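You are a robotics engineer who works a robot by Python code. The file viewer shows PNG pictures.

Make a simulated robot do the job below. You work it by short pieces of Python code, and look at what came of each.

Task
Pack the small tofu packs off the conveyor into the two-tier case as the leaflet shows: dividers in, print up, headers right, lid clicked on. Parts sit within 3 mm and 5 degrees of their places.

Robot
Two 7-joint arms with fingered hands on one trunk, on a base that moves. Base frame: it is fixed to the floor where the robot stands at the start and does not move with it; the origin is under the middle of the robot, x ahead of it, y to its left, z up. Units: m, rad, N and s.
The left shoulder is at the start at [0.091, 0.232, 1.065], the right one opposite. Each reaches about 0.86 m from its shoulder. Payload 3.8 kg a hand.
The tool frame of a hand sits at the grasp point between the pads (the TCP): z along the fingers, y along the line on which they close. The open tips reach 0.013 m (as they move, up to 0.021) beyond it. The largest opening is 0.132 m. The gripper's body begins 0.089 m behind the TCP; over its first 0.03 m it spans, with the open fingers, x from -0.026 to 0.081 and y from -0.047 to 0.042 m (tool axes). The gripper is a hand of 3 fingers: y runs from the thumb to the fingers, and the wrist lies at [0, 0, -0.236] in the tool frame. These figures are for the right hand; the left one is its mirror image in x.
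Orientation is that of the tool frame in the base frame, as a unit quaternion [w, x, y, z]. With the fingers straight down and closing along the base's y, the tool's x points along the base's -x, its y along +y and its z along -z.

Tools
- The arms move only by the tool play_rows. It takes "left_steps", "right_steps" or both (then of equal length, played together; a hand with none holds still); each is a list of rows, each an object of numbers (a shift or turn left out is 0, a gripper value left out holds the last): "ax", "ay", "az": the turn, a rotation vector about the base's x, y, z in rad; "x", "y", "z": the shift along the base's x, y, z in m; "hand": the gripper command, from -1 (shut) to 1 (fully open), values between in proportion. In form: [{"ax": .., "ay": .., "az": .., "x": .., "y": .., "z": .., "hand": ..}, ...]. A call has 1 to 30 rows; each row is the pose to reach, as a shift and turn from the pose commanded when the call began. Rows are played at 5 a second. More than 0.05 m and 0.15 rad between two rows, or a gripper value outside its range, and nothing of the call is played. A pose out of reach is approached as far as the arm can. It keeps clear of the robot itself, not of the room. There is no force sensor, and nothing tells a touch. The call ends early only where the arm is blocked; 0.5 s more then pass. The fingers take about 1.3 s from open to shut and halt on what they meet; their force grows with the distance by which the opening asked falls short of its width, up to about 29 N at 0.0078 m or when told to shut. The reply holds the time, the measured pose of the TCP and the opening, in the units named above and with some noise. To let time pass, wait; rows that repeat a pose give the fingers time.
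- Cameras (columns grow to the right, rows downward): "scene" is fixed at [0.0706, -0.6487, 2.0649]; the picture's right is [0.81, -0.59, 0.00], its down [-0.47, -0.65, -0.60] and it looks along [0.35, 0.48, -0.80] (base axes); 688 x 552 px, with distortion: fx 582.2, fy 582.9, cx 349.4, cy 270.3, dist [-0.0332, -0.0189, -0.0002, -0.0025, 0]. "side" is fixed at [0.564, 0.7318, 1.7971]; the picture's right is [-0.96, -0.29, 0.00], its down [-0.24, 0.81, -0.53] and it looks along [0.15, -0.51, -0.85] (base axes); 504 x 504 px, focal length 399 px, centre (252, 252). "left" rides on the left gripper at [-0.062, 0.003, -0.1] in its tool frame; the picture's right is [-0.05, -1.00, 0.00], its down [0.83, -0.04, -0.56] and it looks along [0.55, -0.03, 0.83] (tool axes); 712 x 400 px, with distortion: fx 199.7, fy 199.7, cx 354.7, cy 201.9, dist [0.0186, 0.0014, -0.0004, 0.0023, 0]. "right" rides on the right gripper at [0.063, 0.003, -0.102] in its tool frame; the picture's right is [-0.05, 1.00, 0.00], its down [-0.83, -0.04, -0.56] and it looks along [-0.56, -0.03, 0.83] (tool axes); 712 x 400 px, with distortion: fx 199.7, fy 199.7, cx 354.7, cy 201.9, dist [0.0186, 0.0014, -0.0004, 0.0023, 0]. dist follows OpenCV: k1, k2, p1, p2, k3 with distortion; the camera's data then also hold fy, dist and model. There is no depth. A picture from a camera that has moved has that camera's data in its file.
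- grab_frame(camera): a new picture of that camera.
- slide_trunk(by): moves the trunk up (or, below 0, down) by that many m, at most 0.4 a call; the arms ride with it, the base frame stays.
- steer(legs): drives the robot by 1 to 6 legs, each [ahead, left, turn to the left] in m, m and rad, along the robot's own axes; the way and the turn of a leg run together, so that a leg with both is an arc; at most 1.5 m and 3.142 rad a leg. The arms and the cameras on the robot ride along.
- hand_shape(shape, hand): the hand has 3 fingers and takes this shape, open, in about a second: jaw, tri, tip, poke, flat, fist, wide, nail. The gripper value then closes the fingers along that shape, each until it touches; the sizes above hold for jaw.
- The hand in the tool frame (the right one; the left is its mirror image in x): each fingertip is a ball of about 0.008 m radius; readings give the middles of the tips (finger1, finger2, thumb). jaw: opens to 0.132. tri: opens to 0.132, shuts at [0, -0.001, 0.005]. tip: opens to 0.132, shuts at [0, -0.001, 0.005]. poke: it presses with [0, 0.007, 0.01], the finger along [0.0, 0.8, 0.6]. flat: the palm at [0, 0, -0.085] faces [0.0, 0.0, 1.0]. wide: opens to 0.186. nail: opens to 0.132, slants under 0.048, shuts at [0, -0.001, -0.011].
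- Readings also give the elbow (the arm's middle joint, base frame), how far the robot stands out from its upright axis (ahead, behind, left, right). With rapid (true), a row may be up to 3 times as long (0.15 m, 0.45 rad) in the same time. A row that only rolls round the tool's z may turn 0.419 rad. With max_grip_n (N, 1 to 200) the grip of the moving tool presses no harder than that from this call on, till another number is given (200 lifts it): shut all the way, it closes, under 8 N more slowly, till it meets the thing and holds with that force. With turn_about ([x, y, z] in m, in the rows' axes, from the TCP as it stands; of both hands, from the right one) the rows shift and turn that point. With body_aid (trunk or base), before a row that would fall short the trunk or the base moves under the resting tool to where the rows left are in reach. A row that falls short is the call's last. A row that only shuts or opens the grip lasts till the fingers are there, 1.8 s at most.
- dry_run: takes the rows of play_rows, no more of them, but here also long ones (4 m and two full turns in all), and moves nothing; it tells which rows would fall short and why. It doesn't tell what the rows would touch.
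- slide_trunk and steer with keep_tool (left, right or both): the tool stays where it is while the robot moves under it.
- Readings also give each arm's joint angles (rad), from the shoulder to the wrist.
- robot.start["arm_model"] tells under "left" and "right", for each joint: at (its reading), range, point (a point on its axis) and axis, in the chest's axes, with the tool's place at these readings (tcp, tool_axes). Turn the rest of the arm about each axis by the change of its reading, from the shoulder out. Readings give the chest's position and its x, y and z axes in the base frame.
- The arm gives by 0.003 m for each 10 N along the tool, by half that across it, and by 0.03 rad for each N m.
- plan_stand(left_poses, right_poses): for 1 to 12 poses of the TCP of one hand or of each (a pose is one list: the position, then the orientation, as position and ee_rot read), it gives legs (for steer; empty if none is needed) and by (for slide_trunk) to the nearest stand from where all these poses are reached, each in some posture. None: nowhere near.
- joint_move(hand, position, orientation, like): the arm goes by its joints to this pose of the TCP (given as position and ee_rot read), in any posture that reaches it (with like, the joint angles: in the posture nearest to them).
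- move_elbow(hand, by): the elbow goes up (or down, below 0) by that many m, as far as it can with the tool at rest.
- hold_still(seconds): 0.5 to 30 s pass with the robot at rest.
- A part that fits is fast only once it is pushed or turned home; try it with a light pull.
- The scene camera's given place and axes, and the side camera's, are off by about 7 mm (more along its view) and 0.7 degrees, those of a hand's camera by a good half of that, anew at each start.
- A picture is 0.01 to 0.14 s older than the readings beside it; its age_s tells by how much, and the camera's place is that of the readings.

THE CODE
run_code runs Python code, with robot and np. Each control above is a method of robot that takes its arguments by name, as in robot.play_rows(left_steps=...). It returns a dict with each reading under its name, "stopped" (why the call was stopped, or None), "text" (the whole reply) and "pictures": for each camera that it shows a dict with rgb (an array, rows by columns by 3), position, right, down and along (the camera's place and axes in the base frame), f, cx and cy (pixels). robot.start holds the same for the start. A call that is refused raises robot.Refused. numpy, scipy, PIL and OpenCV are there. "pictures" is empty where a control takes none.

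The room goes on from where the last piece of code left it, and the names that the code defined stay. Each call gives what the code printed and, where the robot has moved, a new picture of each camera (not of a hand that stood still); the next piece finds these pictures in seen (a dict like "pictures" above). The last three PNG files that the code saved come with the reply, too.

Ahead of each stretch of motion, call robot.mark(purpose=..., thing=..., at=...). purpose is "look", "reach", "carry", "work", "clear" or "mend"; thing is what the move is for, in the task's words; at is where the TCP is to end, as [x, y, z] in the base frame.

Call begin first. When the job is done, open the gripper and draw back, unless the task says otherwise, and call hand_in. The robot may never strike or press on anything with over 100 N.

Request:
begin()

```text
The code runs in /workdir/runs/start0.
t: 0.0
left_position: [0.5215, 0.3133, 1.1148]
left_ee_rot: [0.0, -0.001, 1.0, 0.0]
left_gripper_width: 0.1321
left_shape: jaw
left_fingertips: [[-0.0125, 0.0745, 0.0048], [0.0115, 0.0741, 0.0053], [-0.0003, -0.0746, 0.004]]
left_joint angles: [2.553, 1.358, -1.464, 1.337, -1.18, 2.011, -0.967]
left_elbow: [0.2912, 0.4432, 1.2164]
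right_position: [0.2945, -0.0742, 1.1326]
right_ee_rot: [0.0, 0.0, 1.0, 0.0]
right_gripper_width: 0.1321
right_shape: jaw
right_fingertips: [[0.0115, 0.0743, 0.004], [-0.0118, 0.0735, 0.0047], [-0.0003, -0.0738, 0.0041]]
right_joint angles: [2.473, 0.922, -0.794, 1.943, 2.349, -2.011, 0.321]
right_elbow: [0.3563, -0.3269, 1.224]
trunk travel left (down, up): [-0.35, 0.132]
robot x, y, heading: [0.0006, 0.0008, 0.002]
stands out: [0.609, 0.28, 0.509, 0.398]
chest position: [0.0461, 0.0007, 1.0495]
chest axes: [[0.874, 0.0, -0.4859], [0.0, 1.0, 0.0], [0.4859, 0.0, 0.874]]
at 0 s; pictures: scene, right, left, side
```

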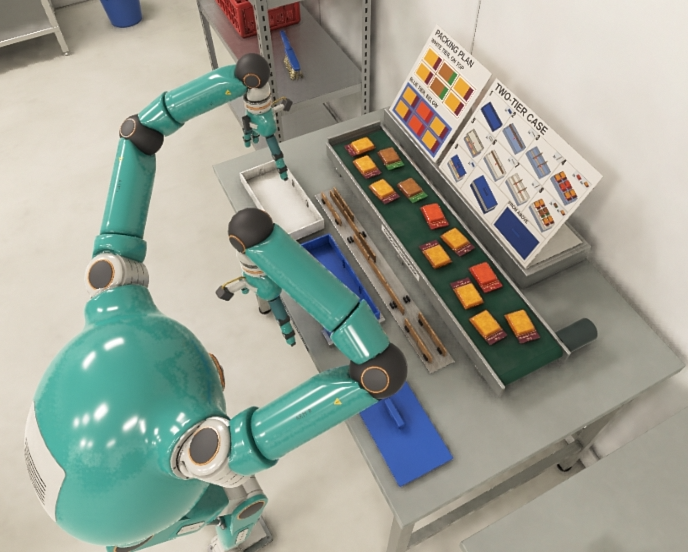

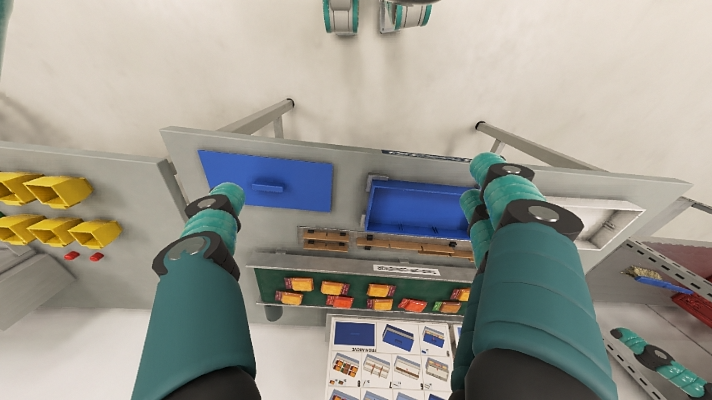

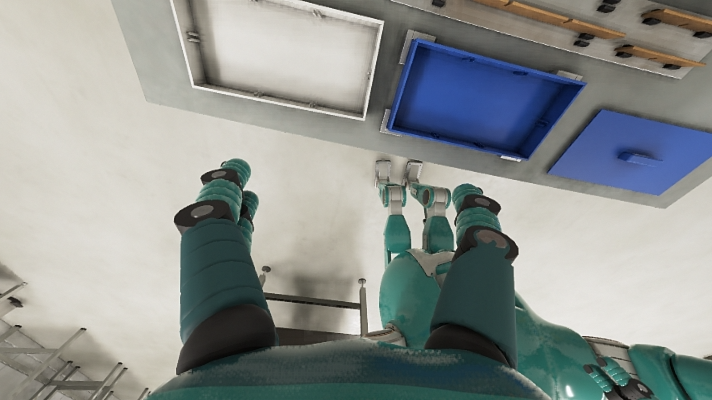

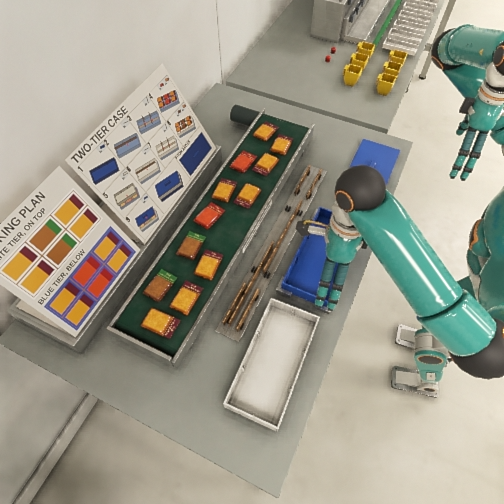

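```python
import cv2, os
from PIL import Image
print(robot.start.keys())
P=robot.start['pictures']
for k,v in P.items():
    print(k,{a:(b if a!='rgb' else b.shape) for a,b in v.items()})
print(robot.start['arm_model'])
def crop(pic,x0,y0,x1,y1,s,name):
    im=pic['rgb'] if isinstance(pic,dict) else pic
    c=cv2.resize(im[y0:y1,x0:x1],None,fx=s,fy=s,interpolation=cv2.INTER_CUBIC)
    Image.fromarray(c).save(name)
crop(P['scene'],380,15,610,275,4.5,'a.png')
crop(P['side'],0,55,230,345,4,'b.png')
crop(P['scene'],230,120,590,500,3,'c.png')
print(os.getcwd())
```

```text
dict_keys(['stopped', 'text', 't', 'left_position', 'left_ee_rot', 'left_gripper_width', 'left_shape', 'left_fingertips', 'left_joint angles', 'left_elbow', 'right_position', 'right_ee_rot', 'right_gripper_width', 'right_shape', 'right_fingertips', 'right_joint angles', 'right_elbow', 'trunk travel left (down, up)', 'robot x, y, heading', 'stands out', 'chest position', 'chest axes', 'pictures', 'arm_model'])
scene {'position': array([ 0.0706, -0.6487,  2.0649]), 'right': array([ 0.8082, -0.5889,  0.    ]), 'down': array([-0.4727, -0.6487, -0.5964]), 'along': array([ 0.3512,  0.482 , -0.8027]), 'f': 582.2, 'cx': 349.4, 'cy': 270.3, 'fy': 582.9, 'dist': array([-0.0332, -0.0189, -0.0002, -0.0025,  0.    ]), 'model': 'radial', 'age_s': 0.071, 'rgb': (552, 688, 3)}
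right {'position': array([ 0.233 , -0.0708,  1.2348]), 'right': array([5.150e-02, 9.987e-01, 4.000e-04]), 'down': array([ 0.8301, -0.043 ,  0.5559]), 'along': array([ 0.5551, -0.0283, -0.8313]), 'f': 199.7, 'cx': 354.7, 'cy': 201.9, 'fy': 199.7, 'dist': array([ 0.0186,  0.0014, -0.0004,  0.0023,  0.    ]), 'model': 'radial', 'age_s': 0.095, 'rgb': (400, 712, 3)}
left {'position': array([0.5819, 0.3164, 1.216 ]), 'right': array([ 0.0521, -0.9986,  0.0022]), 'down': array([-0.831 , -0.0421,  0.5548]), 'along': array([-0.5539, -0.0307, -0.832 ]), 'f': 199.7, 'cx': 354.7, 'cy': 201.9, 'fy': 199.7, 'dist': array([ 0.0186,  0.0014, -0.0004,  0.0023,  0.    ]), 'model': 'radial', 'age_s': 0.075, 'rgb': (400, 712, 3)}
side {'position': array([0.564 , 0.7318, 1.7971]), 'right': array([-0.9579, -0.2872,  0.    ]), 'down': array([-0.2433,  0.8113, -0.5317]), 'along': array([ 0.1527, -0.5093, -0.847 ]), 'f': 399.0, 'cx': 252.0, 'cy': 252.0, 'age_s': 0.088, 'rgb': (504, 504, 3)}
{'left': {'at': [2.55411, 1.35734, -1.46503, 1.33692, -1.17949, 2.00992, -0.96691], 'range': [[-1.15192, 2.96706], [-0.40143, 2.56563], [-2.56563, 2.56563], [0.03491, 2.51327], [-2.86234, 2.86234], [-2.00713, 2.00713], [-3.00197, 3.00197]], 'point': [[0.02, 0.1739, 0.0], [0.0313, 0.2319, 0.0357], [0.0576, 0.3007, 0.0984], [0.1307, 0.4406, 0.2624], [0.1782, 0.417, 0.3468], [0.2682, 0.3131, 0.4954], [0.2949, 0.3131, 0.4473]], 'axis': [[0.0, -0.9553, -0.2955], [-0.8323, -0.1638, 0.5295], [-0.2722, -0.7114, -0.6479], [0.8786, 0.0908, -0.4688], [-0.4447, 0.5131, -0.7341], [0.4959, 0.8236, 0.2752], [-0.486, 0.0006, 0.874]], 'slides': [False, False, False, False, False, False, False], 'tcp': [0.383, 0.313, 0.2888], 'tool_axes': [[-0.874, -0.0008, -0.486], [-0.0004, 1.0, -0.0009], [0.486, -0.0006, -0.874]]}, 'right':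 {'at': [2.47261, 0.92066, -0.79343, 1.94308, 2.34904, -2.0101, 0.32097], 'range': [[-1.15192, 2.96706], [-0.40143, 2.56563], [-2.56563, 2.56563], [0.03491, 2.51327], [-2.86234, 2.86234], [-2.00713, 2.00713], [-3.00197, 3.00197]], 'point': [[0.02, -0.1739, 0.0], [0.0327, -0.2322, 0.0348], [0.0814, -0.2677, 0.1104], [0.1866, -0.3275, 0.3031], [0.1539, -0.2474, 0.3528], [0.0615, -0.0736, 0.3999], [0.0883, -0.0736, 0.3518]], 'axis': [[0.0, -0.9553, 0.2955], [0.7845, -0.1833, -0.5925], [0.5045, -0.367, 0.7815], [-0.8121, -0.509, 0.2852], [-0.4565, 0.8588, 0.2327], [0.8289, 0.3155, 0.4618], [0.4866, 0.0002, -0.8736]], 'slides': [False, False, False, False, False, False, False], 'tcp': [0.1765, -0.0736, 0.1934], 'tool_axes': [[-0.8736, 0.0, -0.4866], [-0.0001, 1.0, 0.0002], [0.4866, 0.0002, -0.8736]]}}
/workdir/runs/start0
at 0 s; pictures: a.png, b.png, c.png
```

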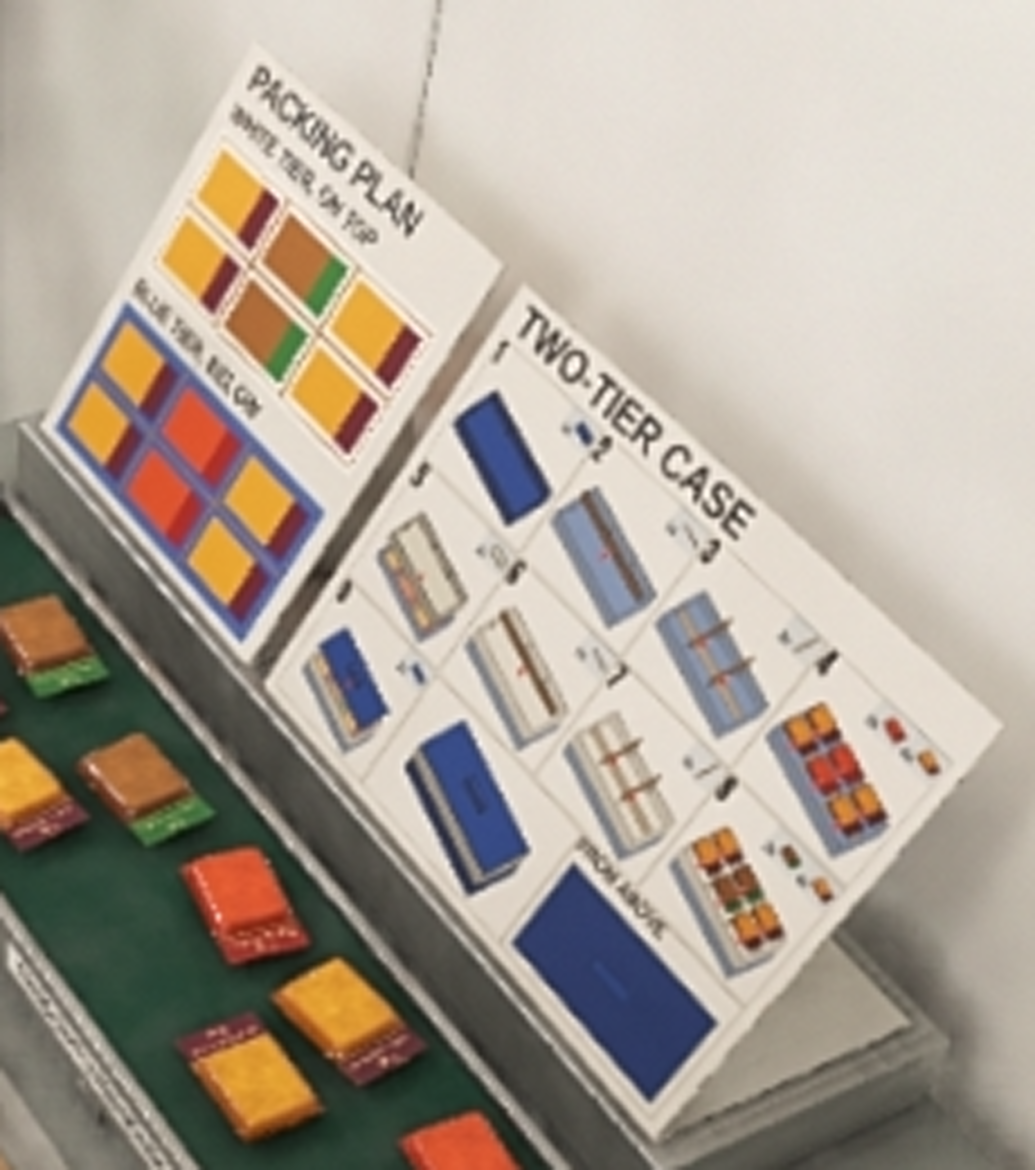

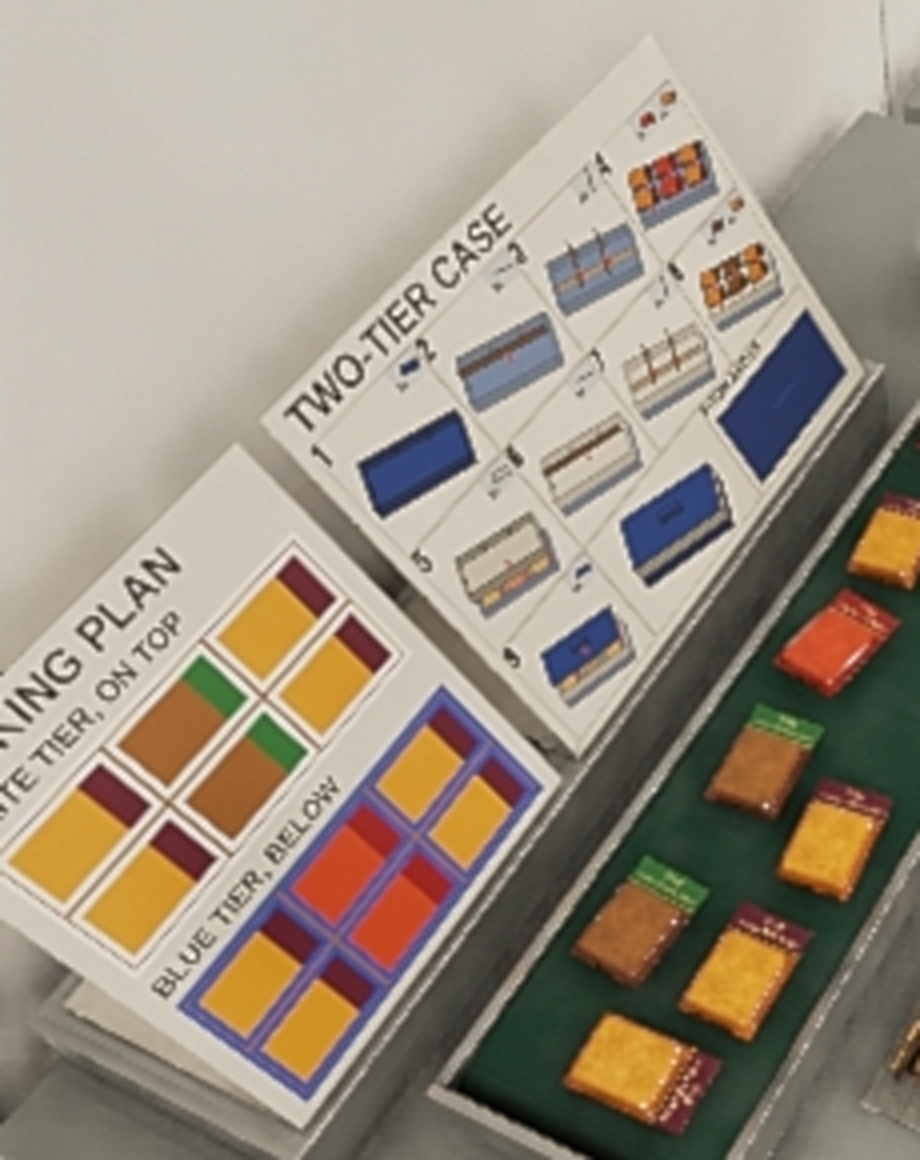

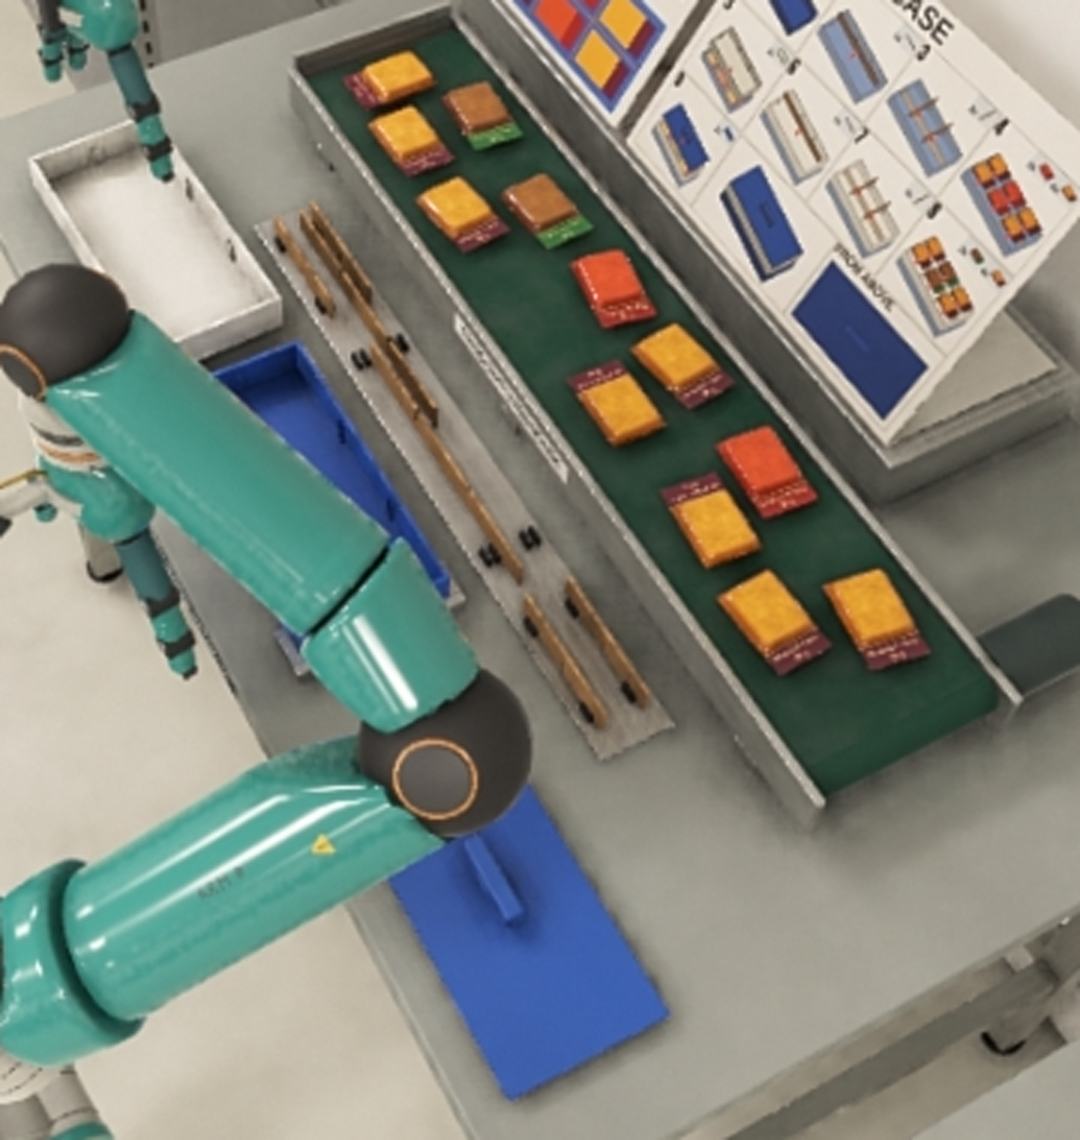

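```python
def grab(cam,n=6):
    ims=[];pic=None
    for i in range(n):
        r=robot.grab_frame(camera=cam)
        pic=r['pictures'][cam]
        ims.append(pic['rgb'].astype(np.float32))
    pic=dict(pic); pic['rgb']=np.clip(np.mean(ims,0)+.5,0,255).astype(np.uint8); pic['t']=r.get('t')
    return pic
S0={c:grab(c,8) for c in ['scene','side','left','right']}
print([S0[c]['t'] for c in S0])
crop(S0['right'],180,130,500,400,4,'a.png')
crop(S0['left'],380,0,712,210,4,'b.png')
crop(S0['side'],190,150,380,440,4.5,'c.png')
d=np.abs(S0['scene']['rgb'].astype(int)-P['scene']['rgb']).mean(2);print(d.max(),d.mean())
```

```text
[None, None, None, None]
6.0 0.6144209569149534
at 0 s; pictures: a.png, b.png, c.png
```

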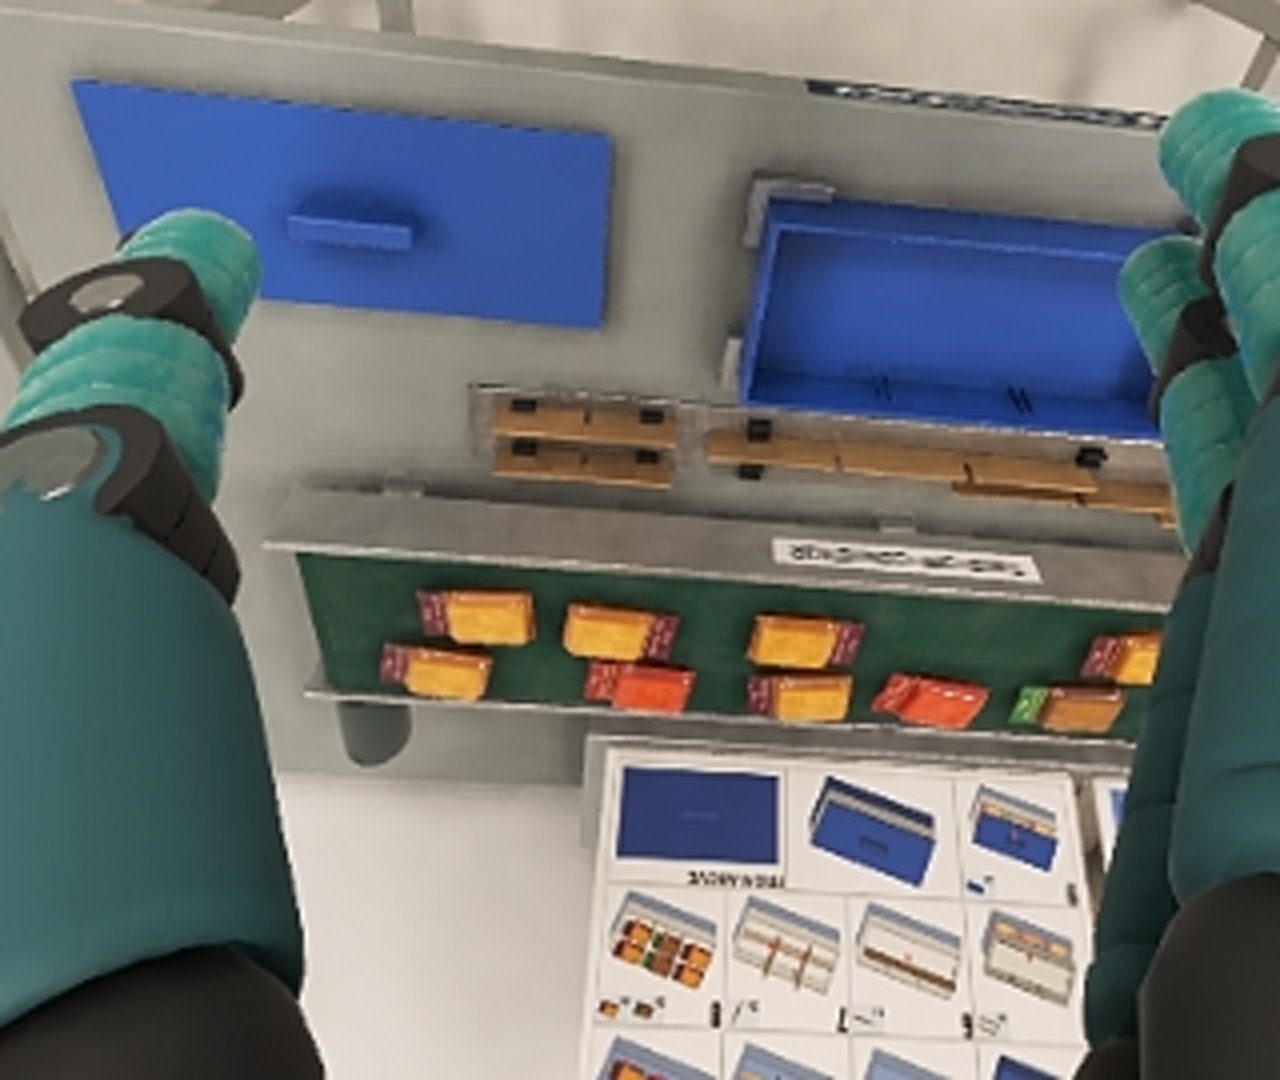

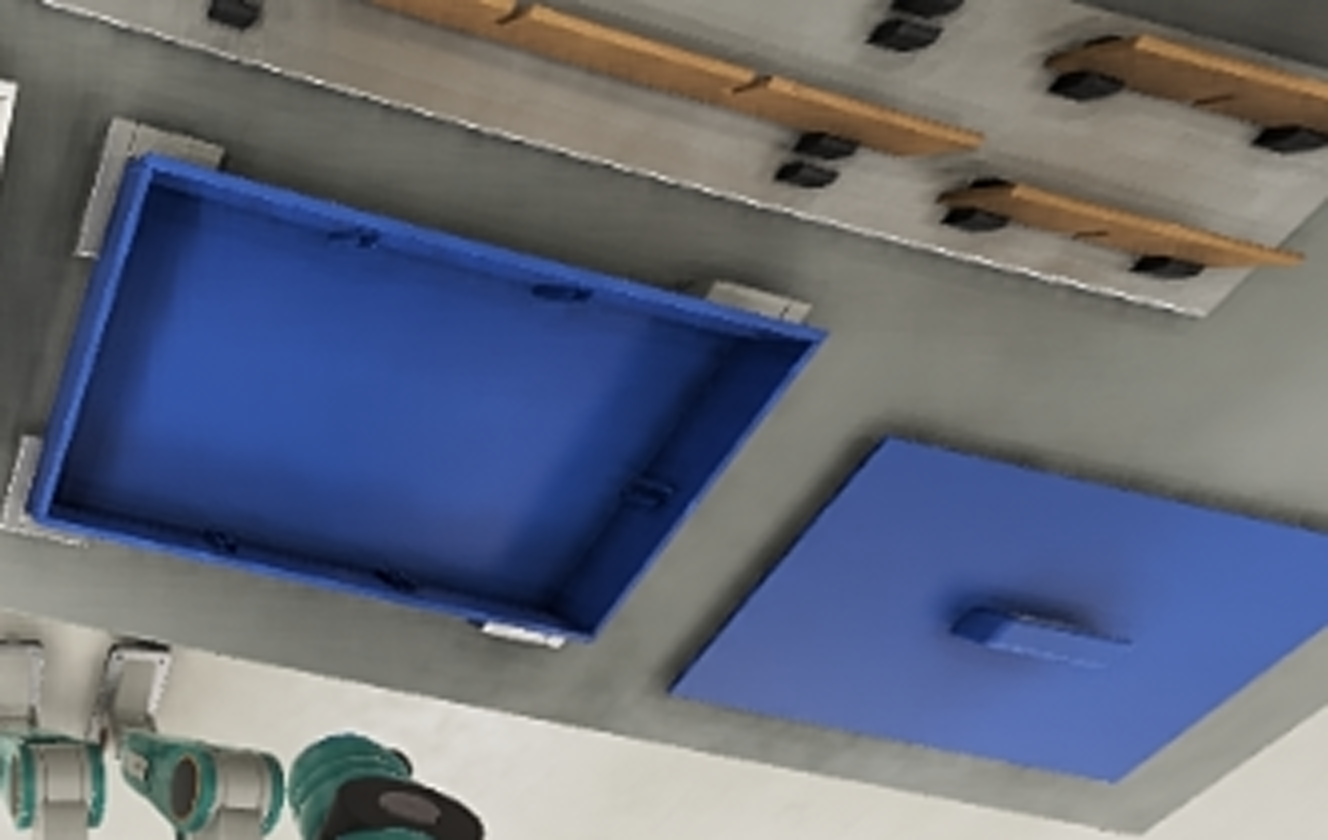

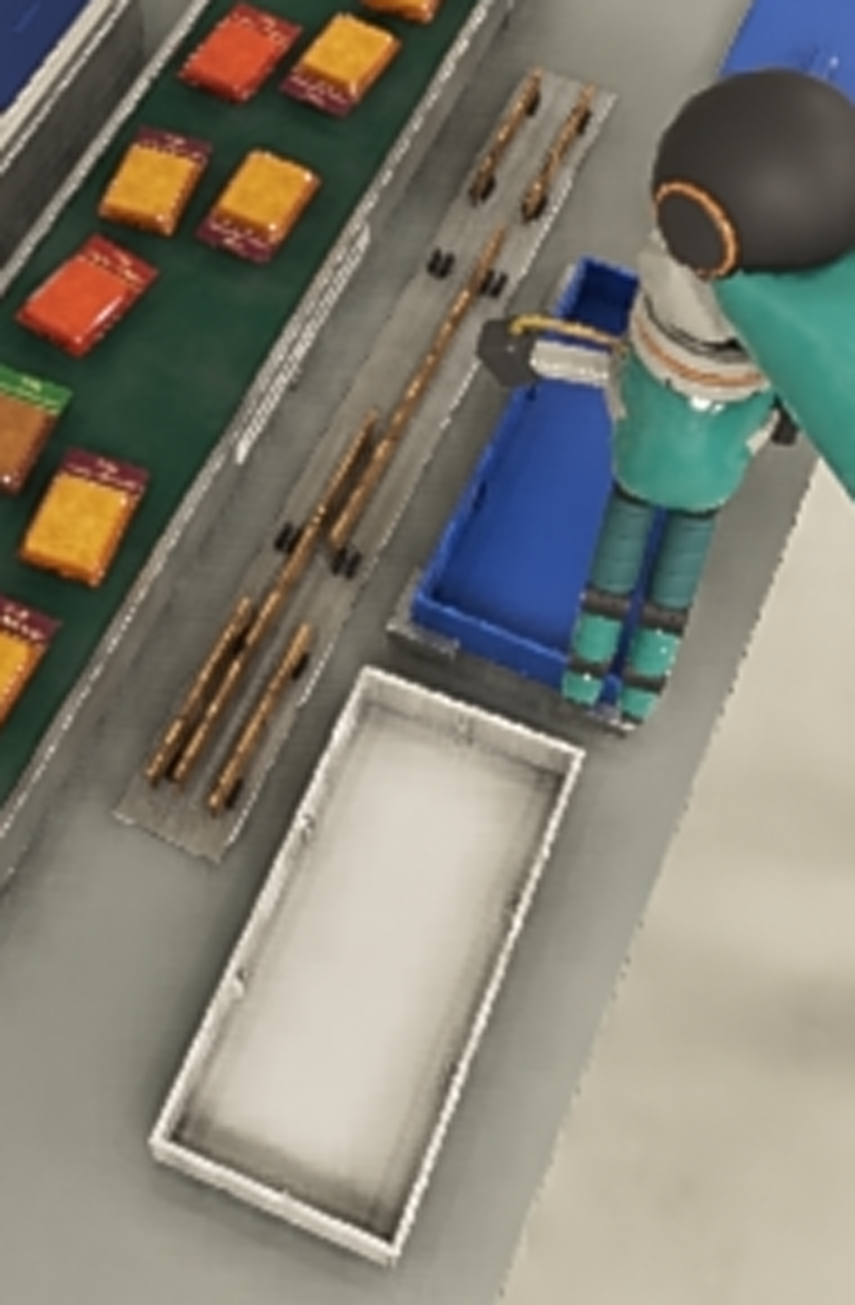

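```python
def K_of(p): return np.array([[p['f'],0,p['cx']],[0,p.get('fy',p['f']),p['cy']],[0,0,1.]])
def D_of(p): return np.array(p.get('dist',np.zeros(5)),float)
def R_of(p):
    M=np.array([p['right'],p['down'],p['along']],float); U,_,Vt=np.linalg.svd(M); return U@Vt
def ray(p,uv):
    uv=np.array(uv,float).reshape(-1,1,2)
    n=cv2.undistortPoints(uv,K_of(p),D_of(p)).reshape(-1,2)
    d=np.c_[n,np.ones(len(n))]@R_of(p)
    return d/np.linalg.norm(d,axis=1,keepdims=True)
def proj(p,X):
    X=np.array(X,float).reshape(-1,3)
    c=(X-p['position'])@R_of(p).T
    x=c[:,0]/c[:,2];y=c[:,1]/c[:,2];k1,k2,p1,p2,k3=D_of(p);r2=x*x+y*y
    f=1+k1*r2+k2*r2*r2+k3*r2**3
    xd=x*f+2*p1*x*y+p2*(r2+2*x*x);yd=y*f+p1*(r2+2*y*y)+2*p2*x*y
    K=K_of(p)
    return np.c_[K[0,0]*xd+K[0,2],K[1,1]*yd+K[1,2]]
def onz(p,uv,z):
    d=ray(p,uv);t=(z-p['position'][2])/d[:,2];return p['position']+d*t[:,None]
def tri(obs):
    A=np.zeros((3,3));b=np.zeros(3)
    for p,uv in obs:
        d=ray(p,uv)[0];M=np.eye(3)-np.outer(d,d);A+=M;b+=M@p['position']
    X=np.linalg.solve(A,b)
    return X,[np.round(proj(p,X)[0]-uv,1) for p,uv in obs]
def rect(p,q,w,h):
    H=cv2.getPerspectiveTransform(np.float32(q),np.float32([[0,0],[w,0],[w,h],[0,h]]))
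    return cv2.warpPerspective(p['rgb'],H,(w,h),flags=cv2.INTER_LANCZOS4)
np.set_printoptions(precision=4,suppress=True,linewidth=150)
f=lambda x,y:(380+(x+.5)/4.5-.5,15+(y+.5)/4.5-.5)
Image.fromarray(rect(S0['scene'],[f(522,285),f(1003,725),f(660,1138),f(265,685)],1300,1000)).save('a.png')
f=lambda x,y:((x+.5)/4-.5,55+(y+.5)/4-.5)
Image.fromarray(rect(S0['side'],[f(262,418),f(650,33),f(862,372),f(580,755)],1300,1000)).save('b.png')
f=lambda x,y:(230+(x+.5)/3-.5,120+(y+.5)/3-.5)
l1=rect(S0['scene'],[f(455,305),f(575,470),f(568,490),f(448,330)],900,200)
f=lambda x,y:(180+(x+.5)/4-.5,130+(y+.5)/4-.5)
l2=rect(S0['right'],[f(1045,590),f(770,568),f(768,532),f(1035,552)],900,200)
l3=rect(S0['right'],[f(1170,135),f(805,100),f(805,75),f(1170,110)],900,200)
Image.fromarray(np.vstack([l1,l2,l3])).save('c.png')
```

```text
at 0 s; pictures: a.png, b.png, c.png
```

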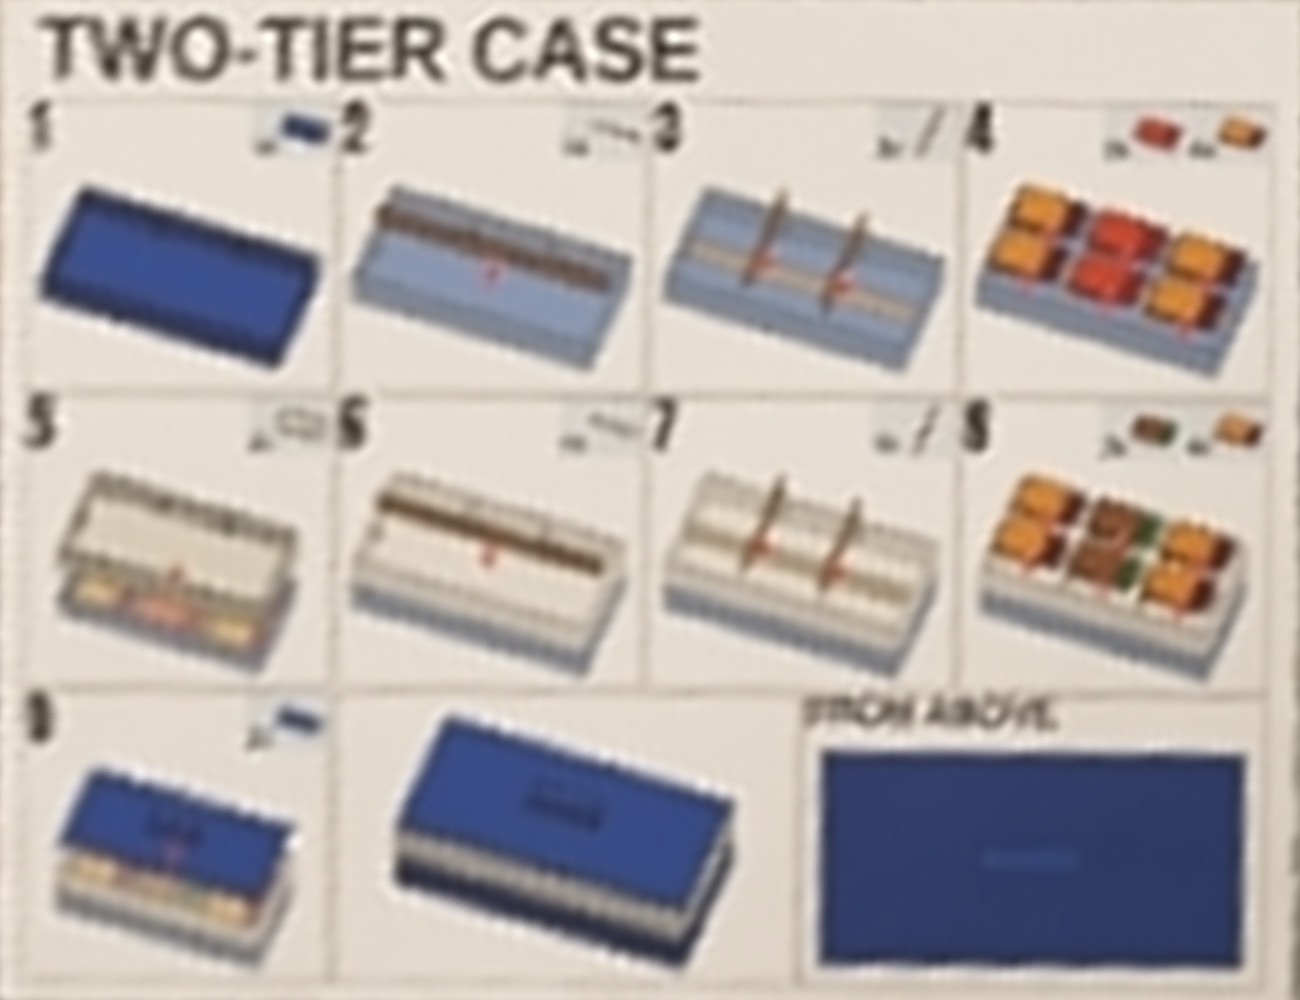

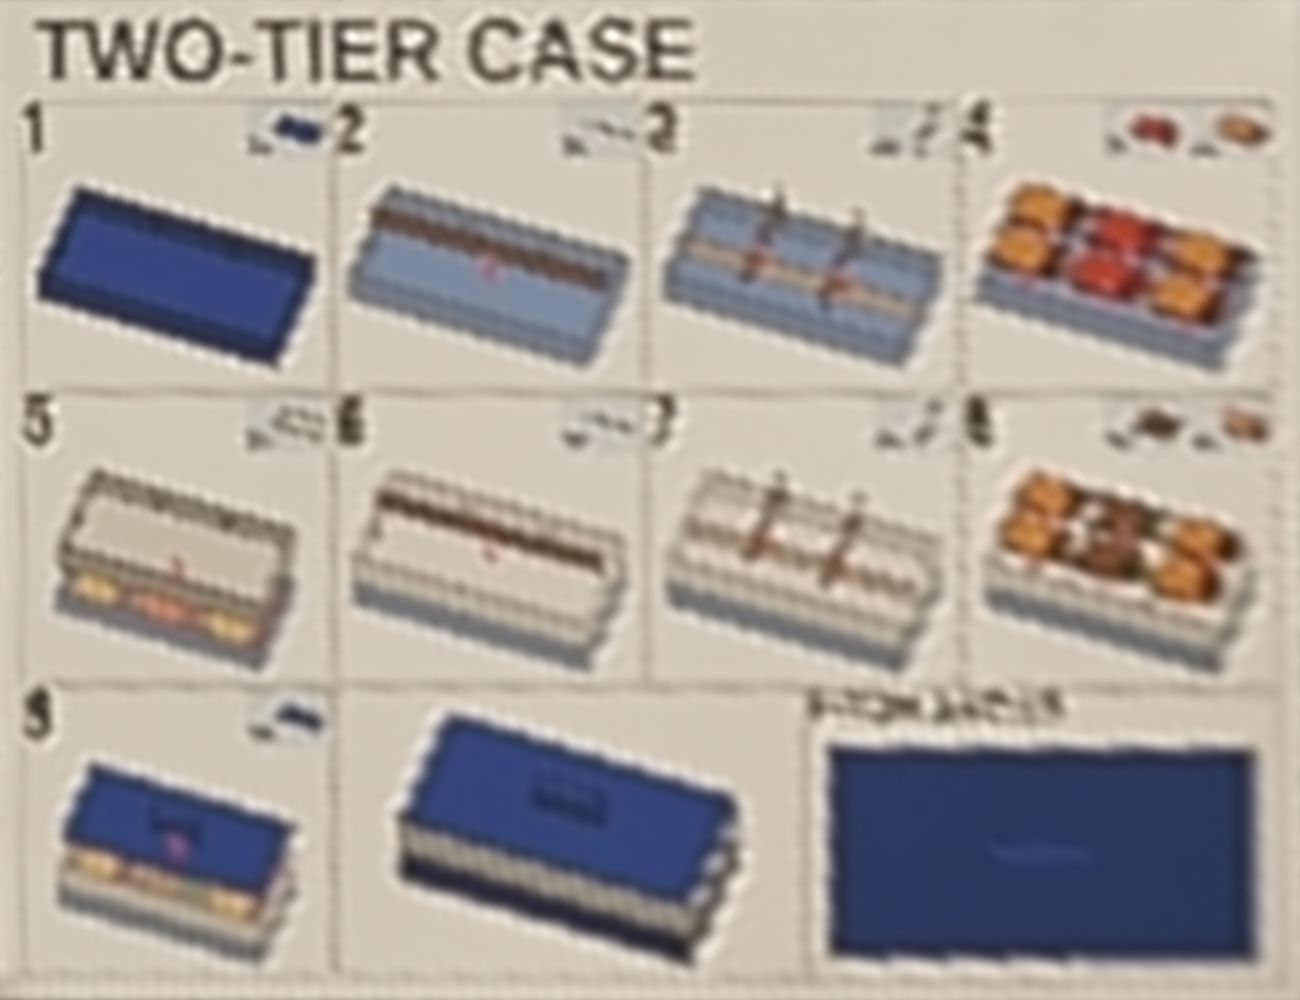

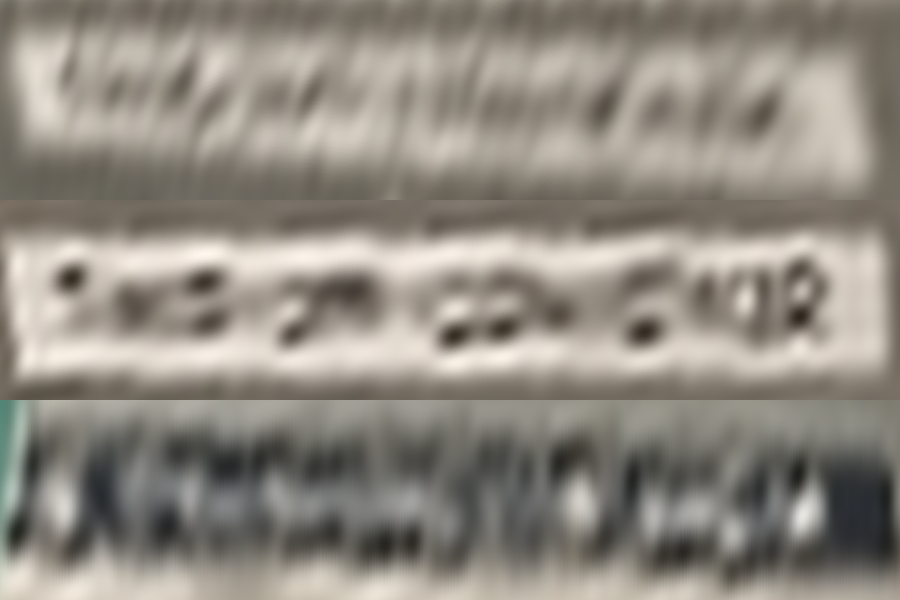

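```python
def zoom(pic,x0,y0,x1,y1,s,name=None,step=10,pts=None,gamma=1.0,lines=None):
    im=pic['rgb'] if isinstance(pic,dict) else pic
    x0,y0,x1,y1=[int(v) for v in (x0,y0,x1,y1)]
    M=np.array([[s,0,-x0*s],[0,s,-y0*s]],float)   # zoomed px = (u-x0)*s
    c=cv2.warpAffine(im,M,(int((x1-x0)*s),int((y1-y0)*s)),flags=cv2.INTER_CUBIC)
    if gamma!=1: c=(255*(c/255.)**gamma).astype(np.uint8)
    c=np.ascontiguousarray(c)
    if step:
        for x in range((x0//step+1)*step,x1,step):
            cv2.line(c,(int((x-x0)*s),0),(int((x-x0)*s),8),(255,0,0),1)
            if (x//step)%2==0: cv2.putText(c,str(x),(int((x-x0)*s)-12,20),0,.4,(255,0,0),1)
        for y in range((y0//step+1)*step,y1,step):
            cv2.line(c,(0,int((y-y0)*s)),(8,int((y-y0)*s)),(255,0,0),1)
            if (y//step)%2==0: cv2.putText(c,str(y),(10,int((y-y0)*s)+4),0,.4,(255,0,0),1)
    if lines is not None:
        for L in lines:
            q=np.round((np.array(L)-[x0,y0])*s*16).astype(np.int32)
            cv2.polylines(c,[q],False,(255,0,255),1,cv2.LINE_AA,4)
    if pts is not None:
        for u,v in pts:
            cv2.drawMarker(c,(int(round((u-x0)*s)),int(round((v-y0)*s))),(0,255,0),cv2.MARKER_CROSS,9,1)
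    if name: Image.fromarray(c).save(name)
    return c
zoom(S0['left'],150,0,420,140,5,'a.png')
zoom(S0['left'],370,0,712,210,4,'b.png')
zoom(S0['right'],480,140,712,300,5,'c.png');
```

```text
at 0 s; pictures: a.png, b.png, c.png
```

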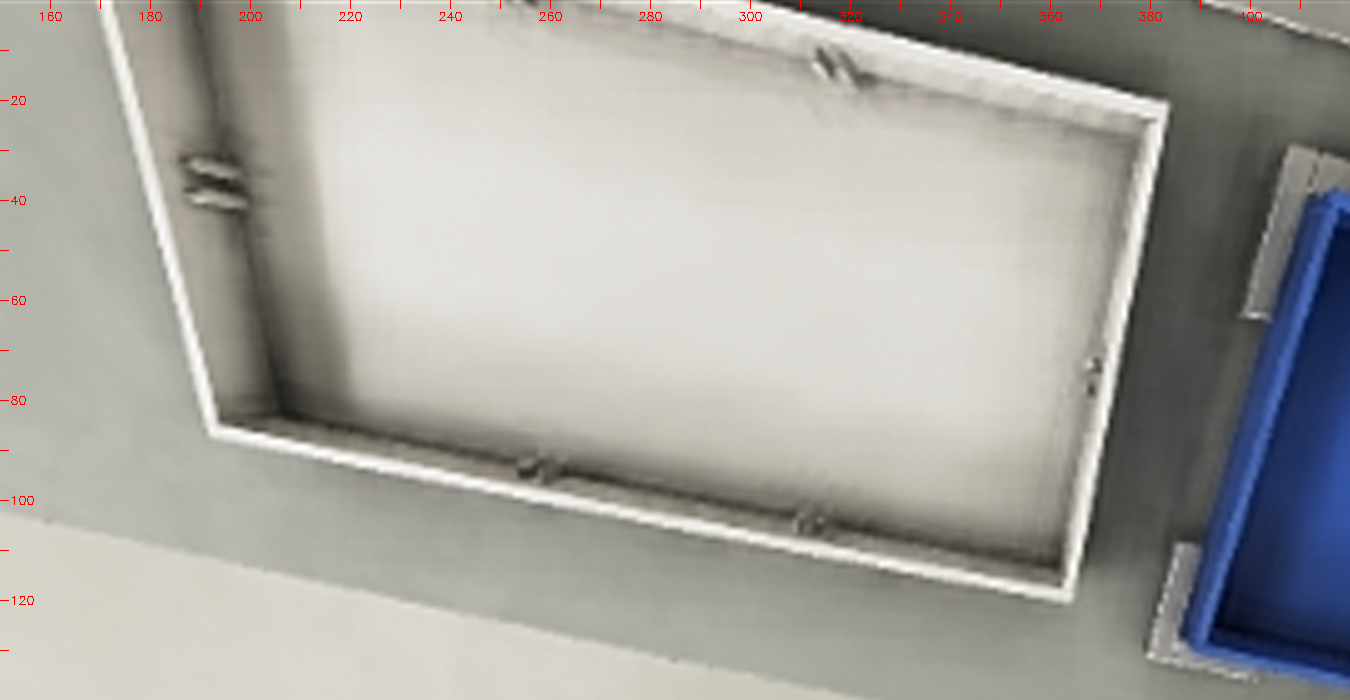

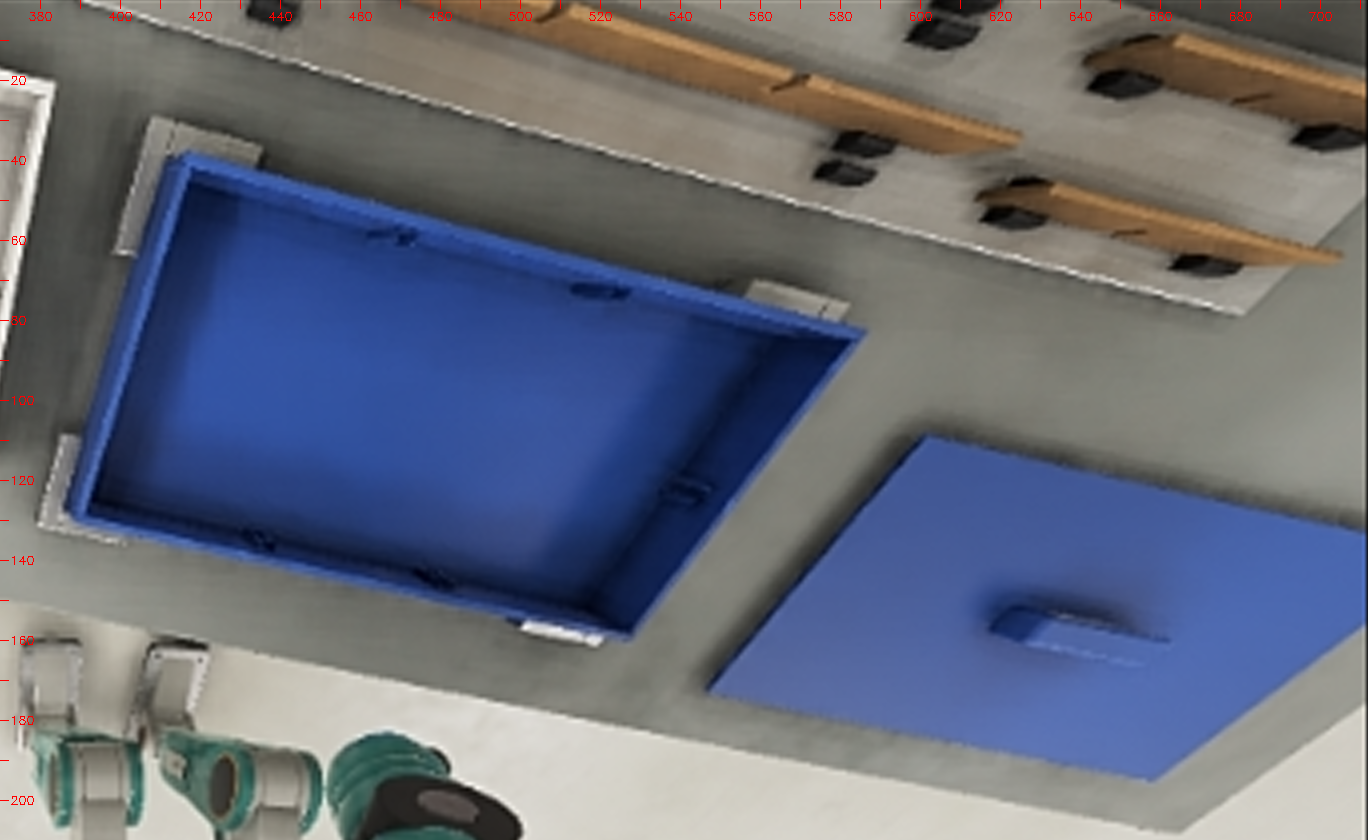

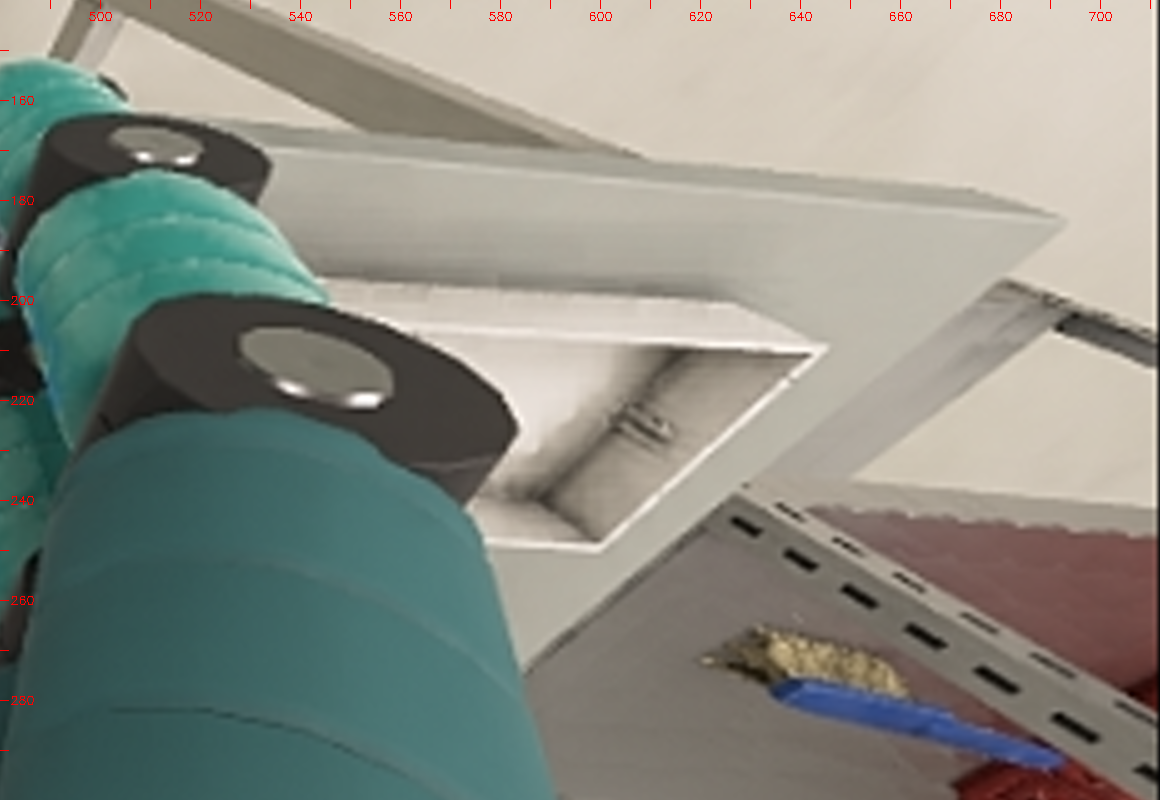

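```python
zoom(S0['scene'],220,120,440,340,5,'a.png')
zoom(S0['scene'],340,280,580,500,5,'b.png')
zoom(S0['right'],180,130,480,330,4,'c.png');
```

```text
at 0 s; pictures: a.png, b.png, c.png
```

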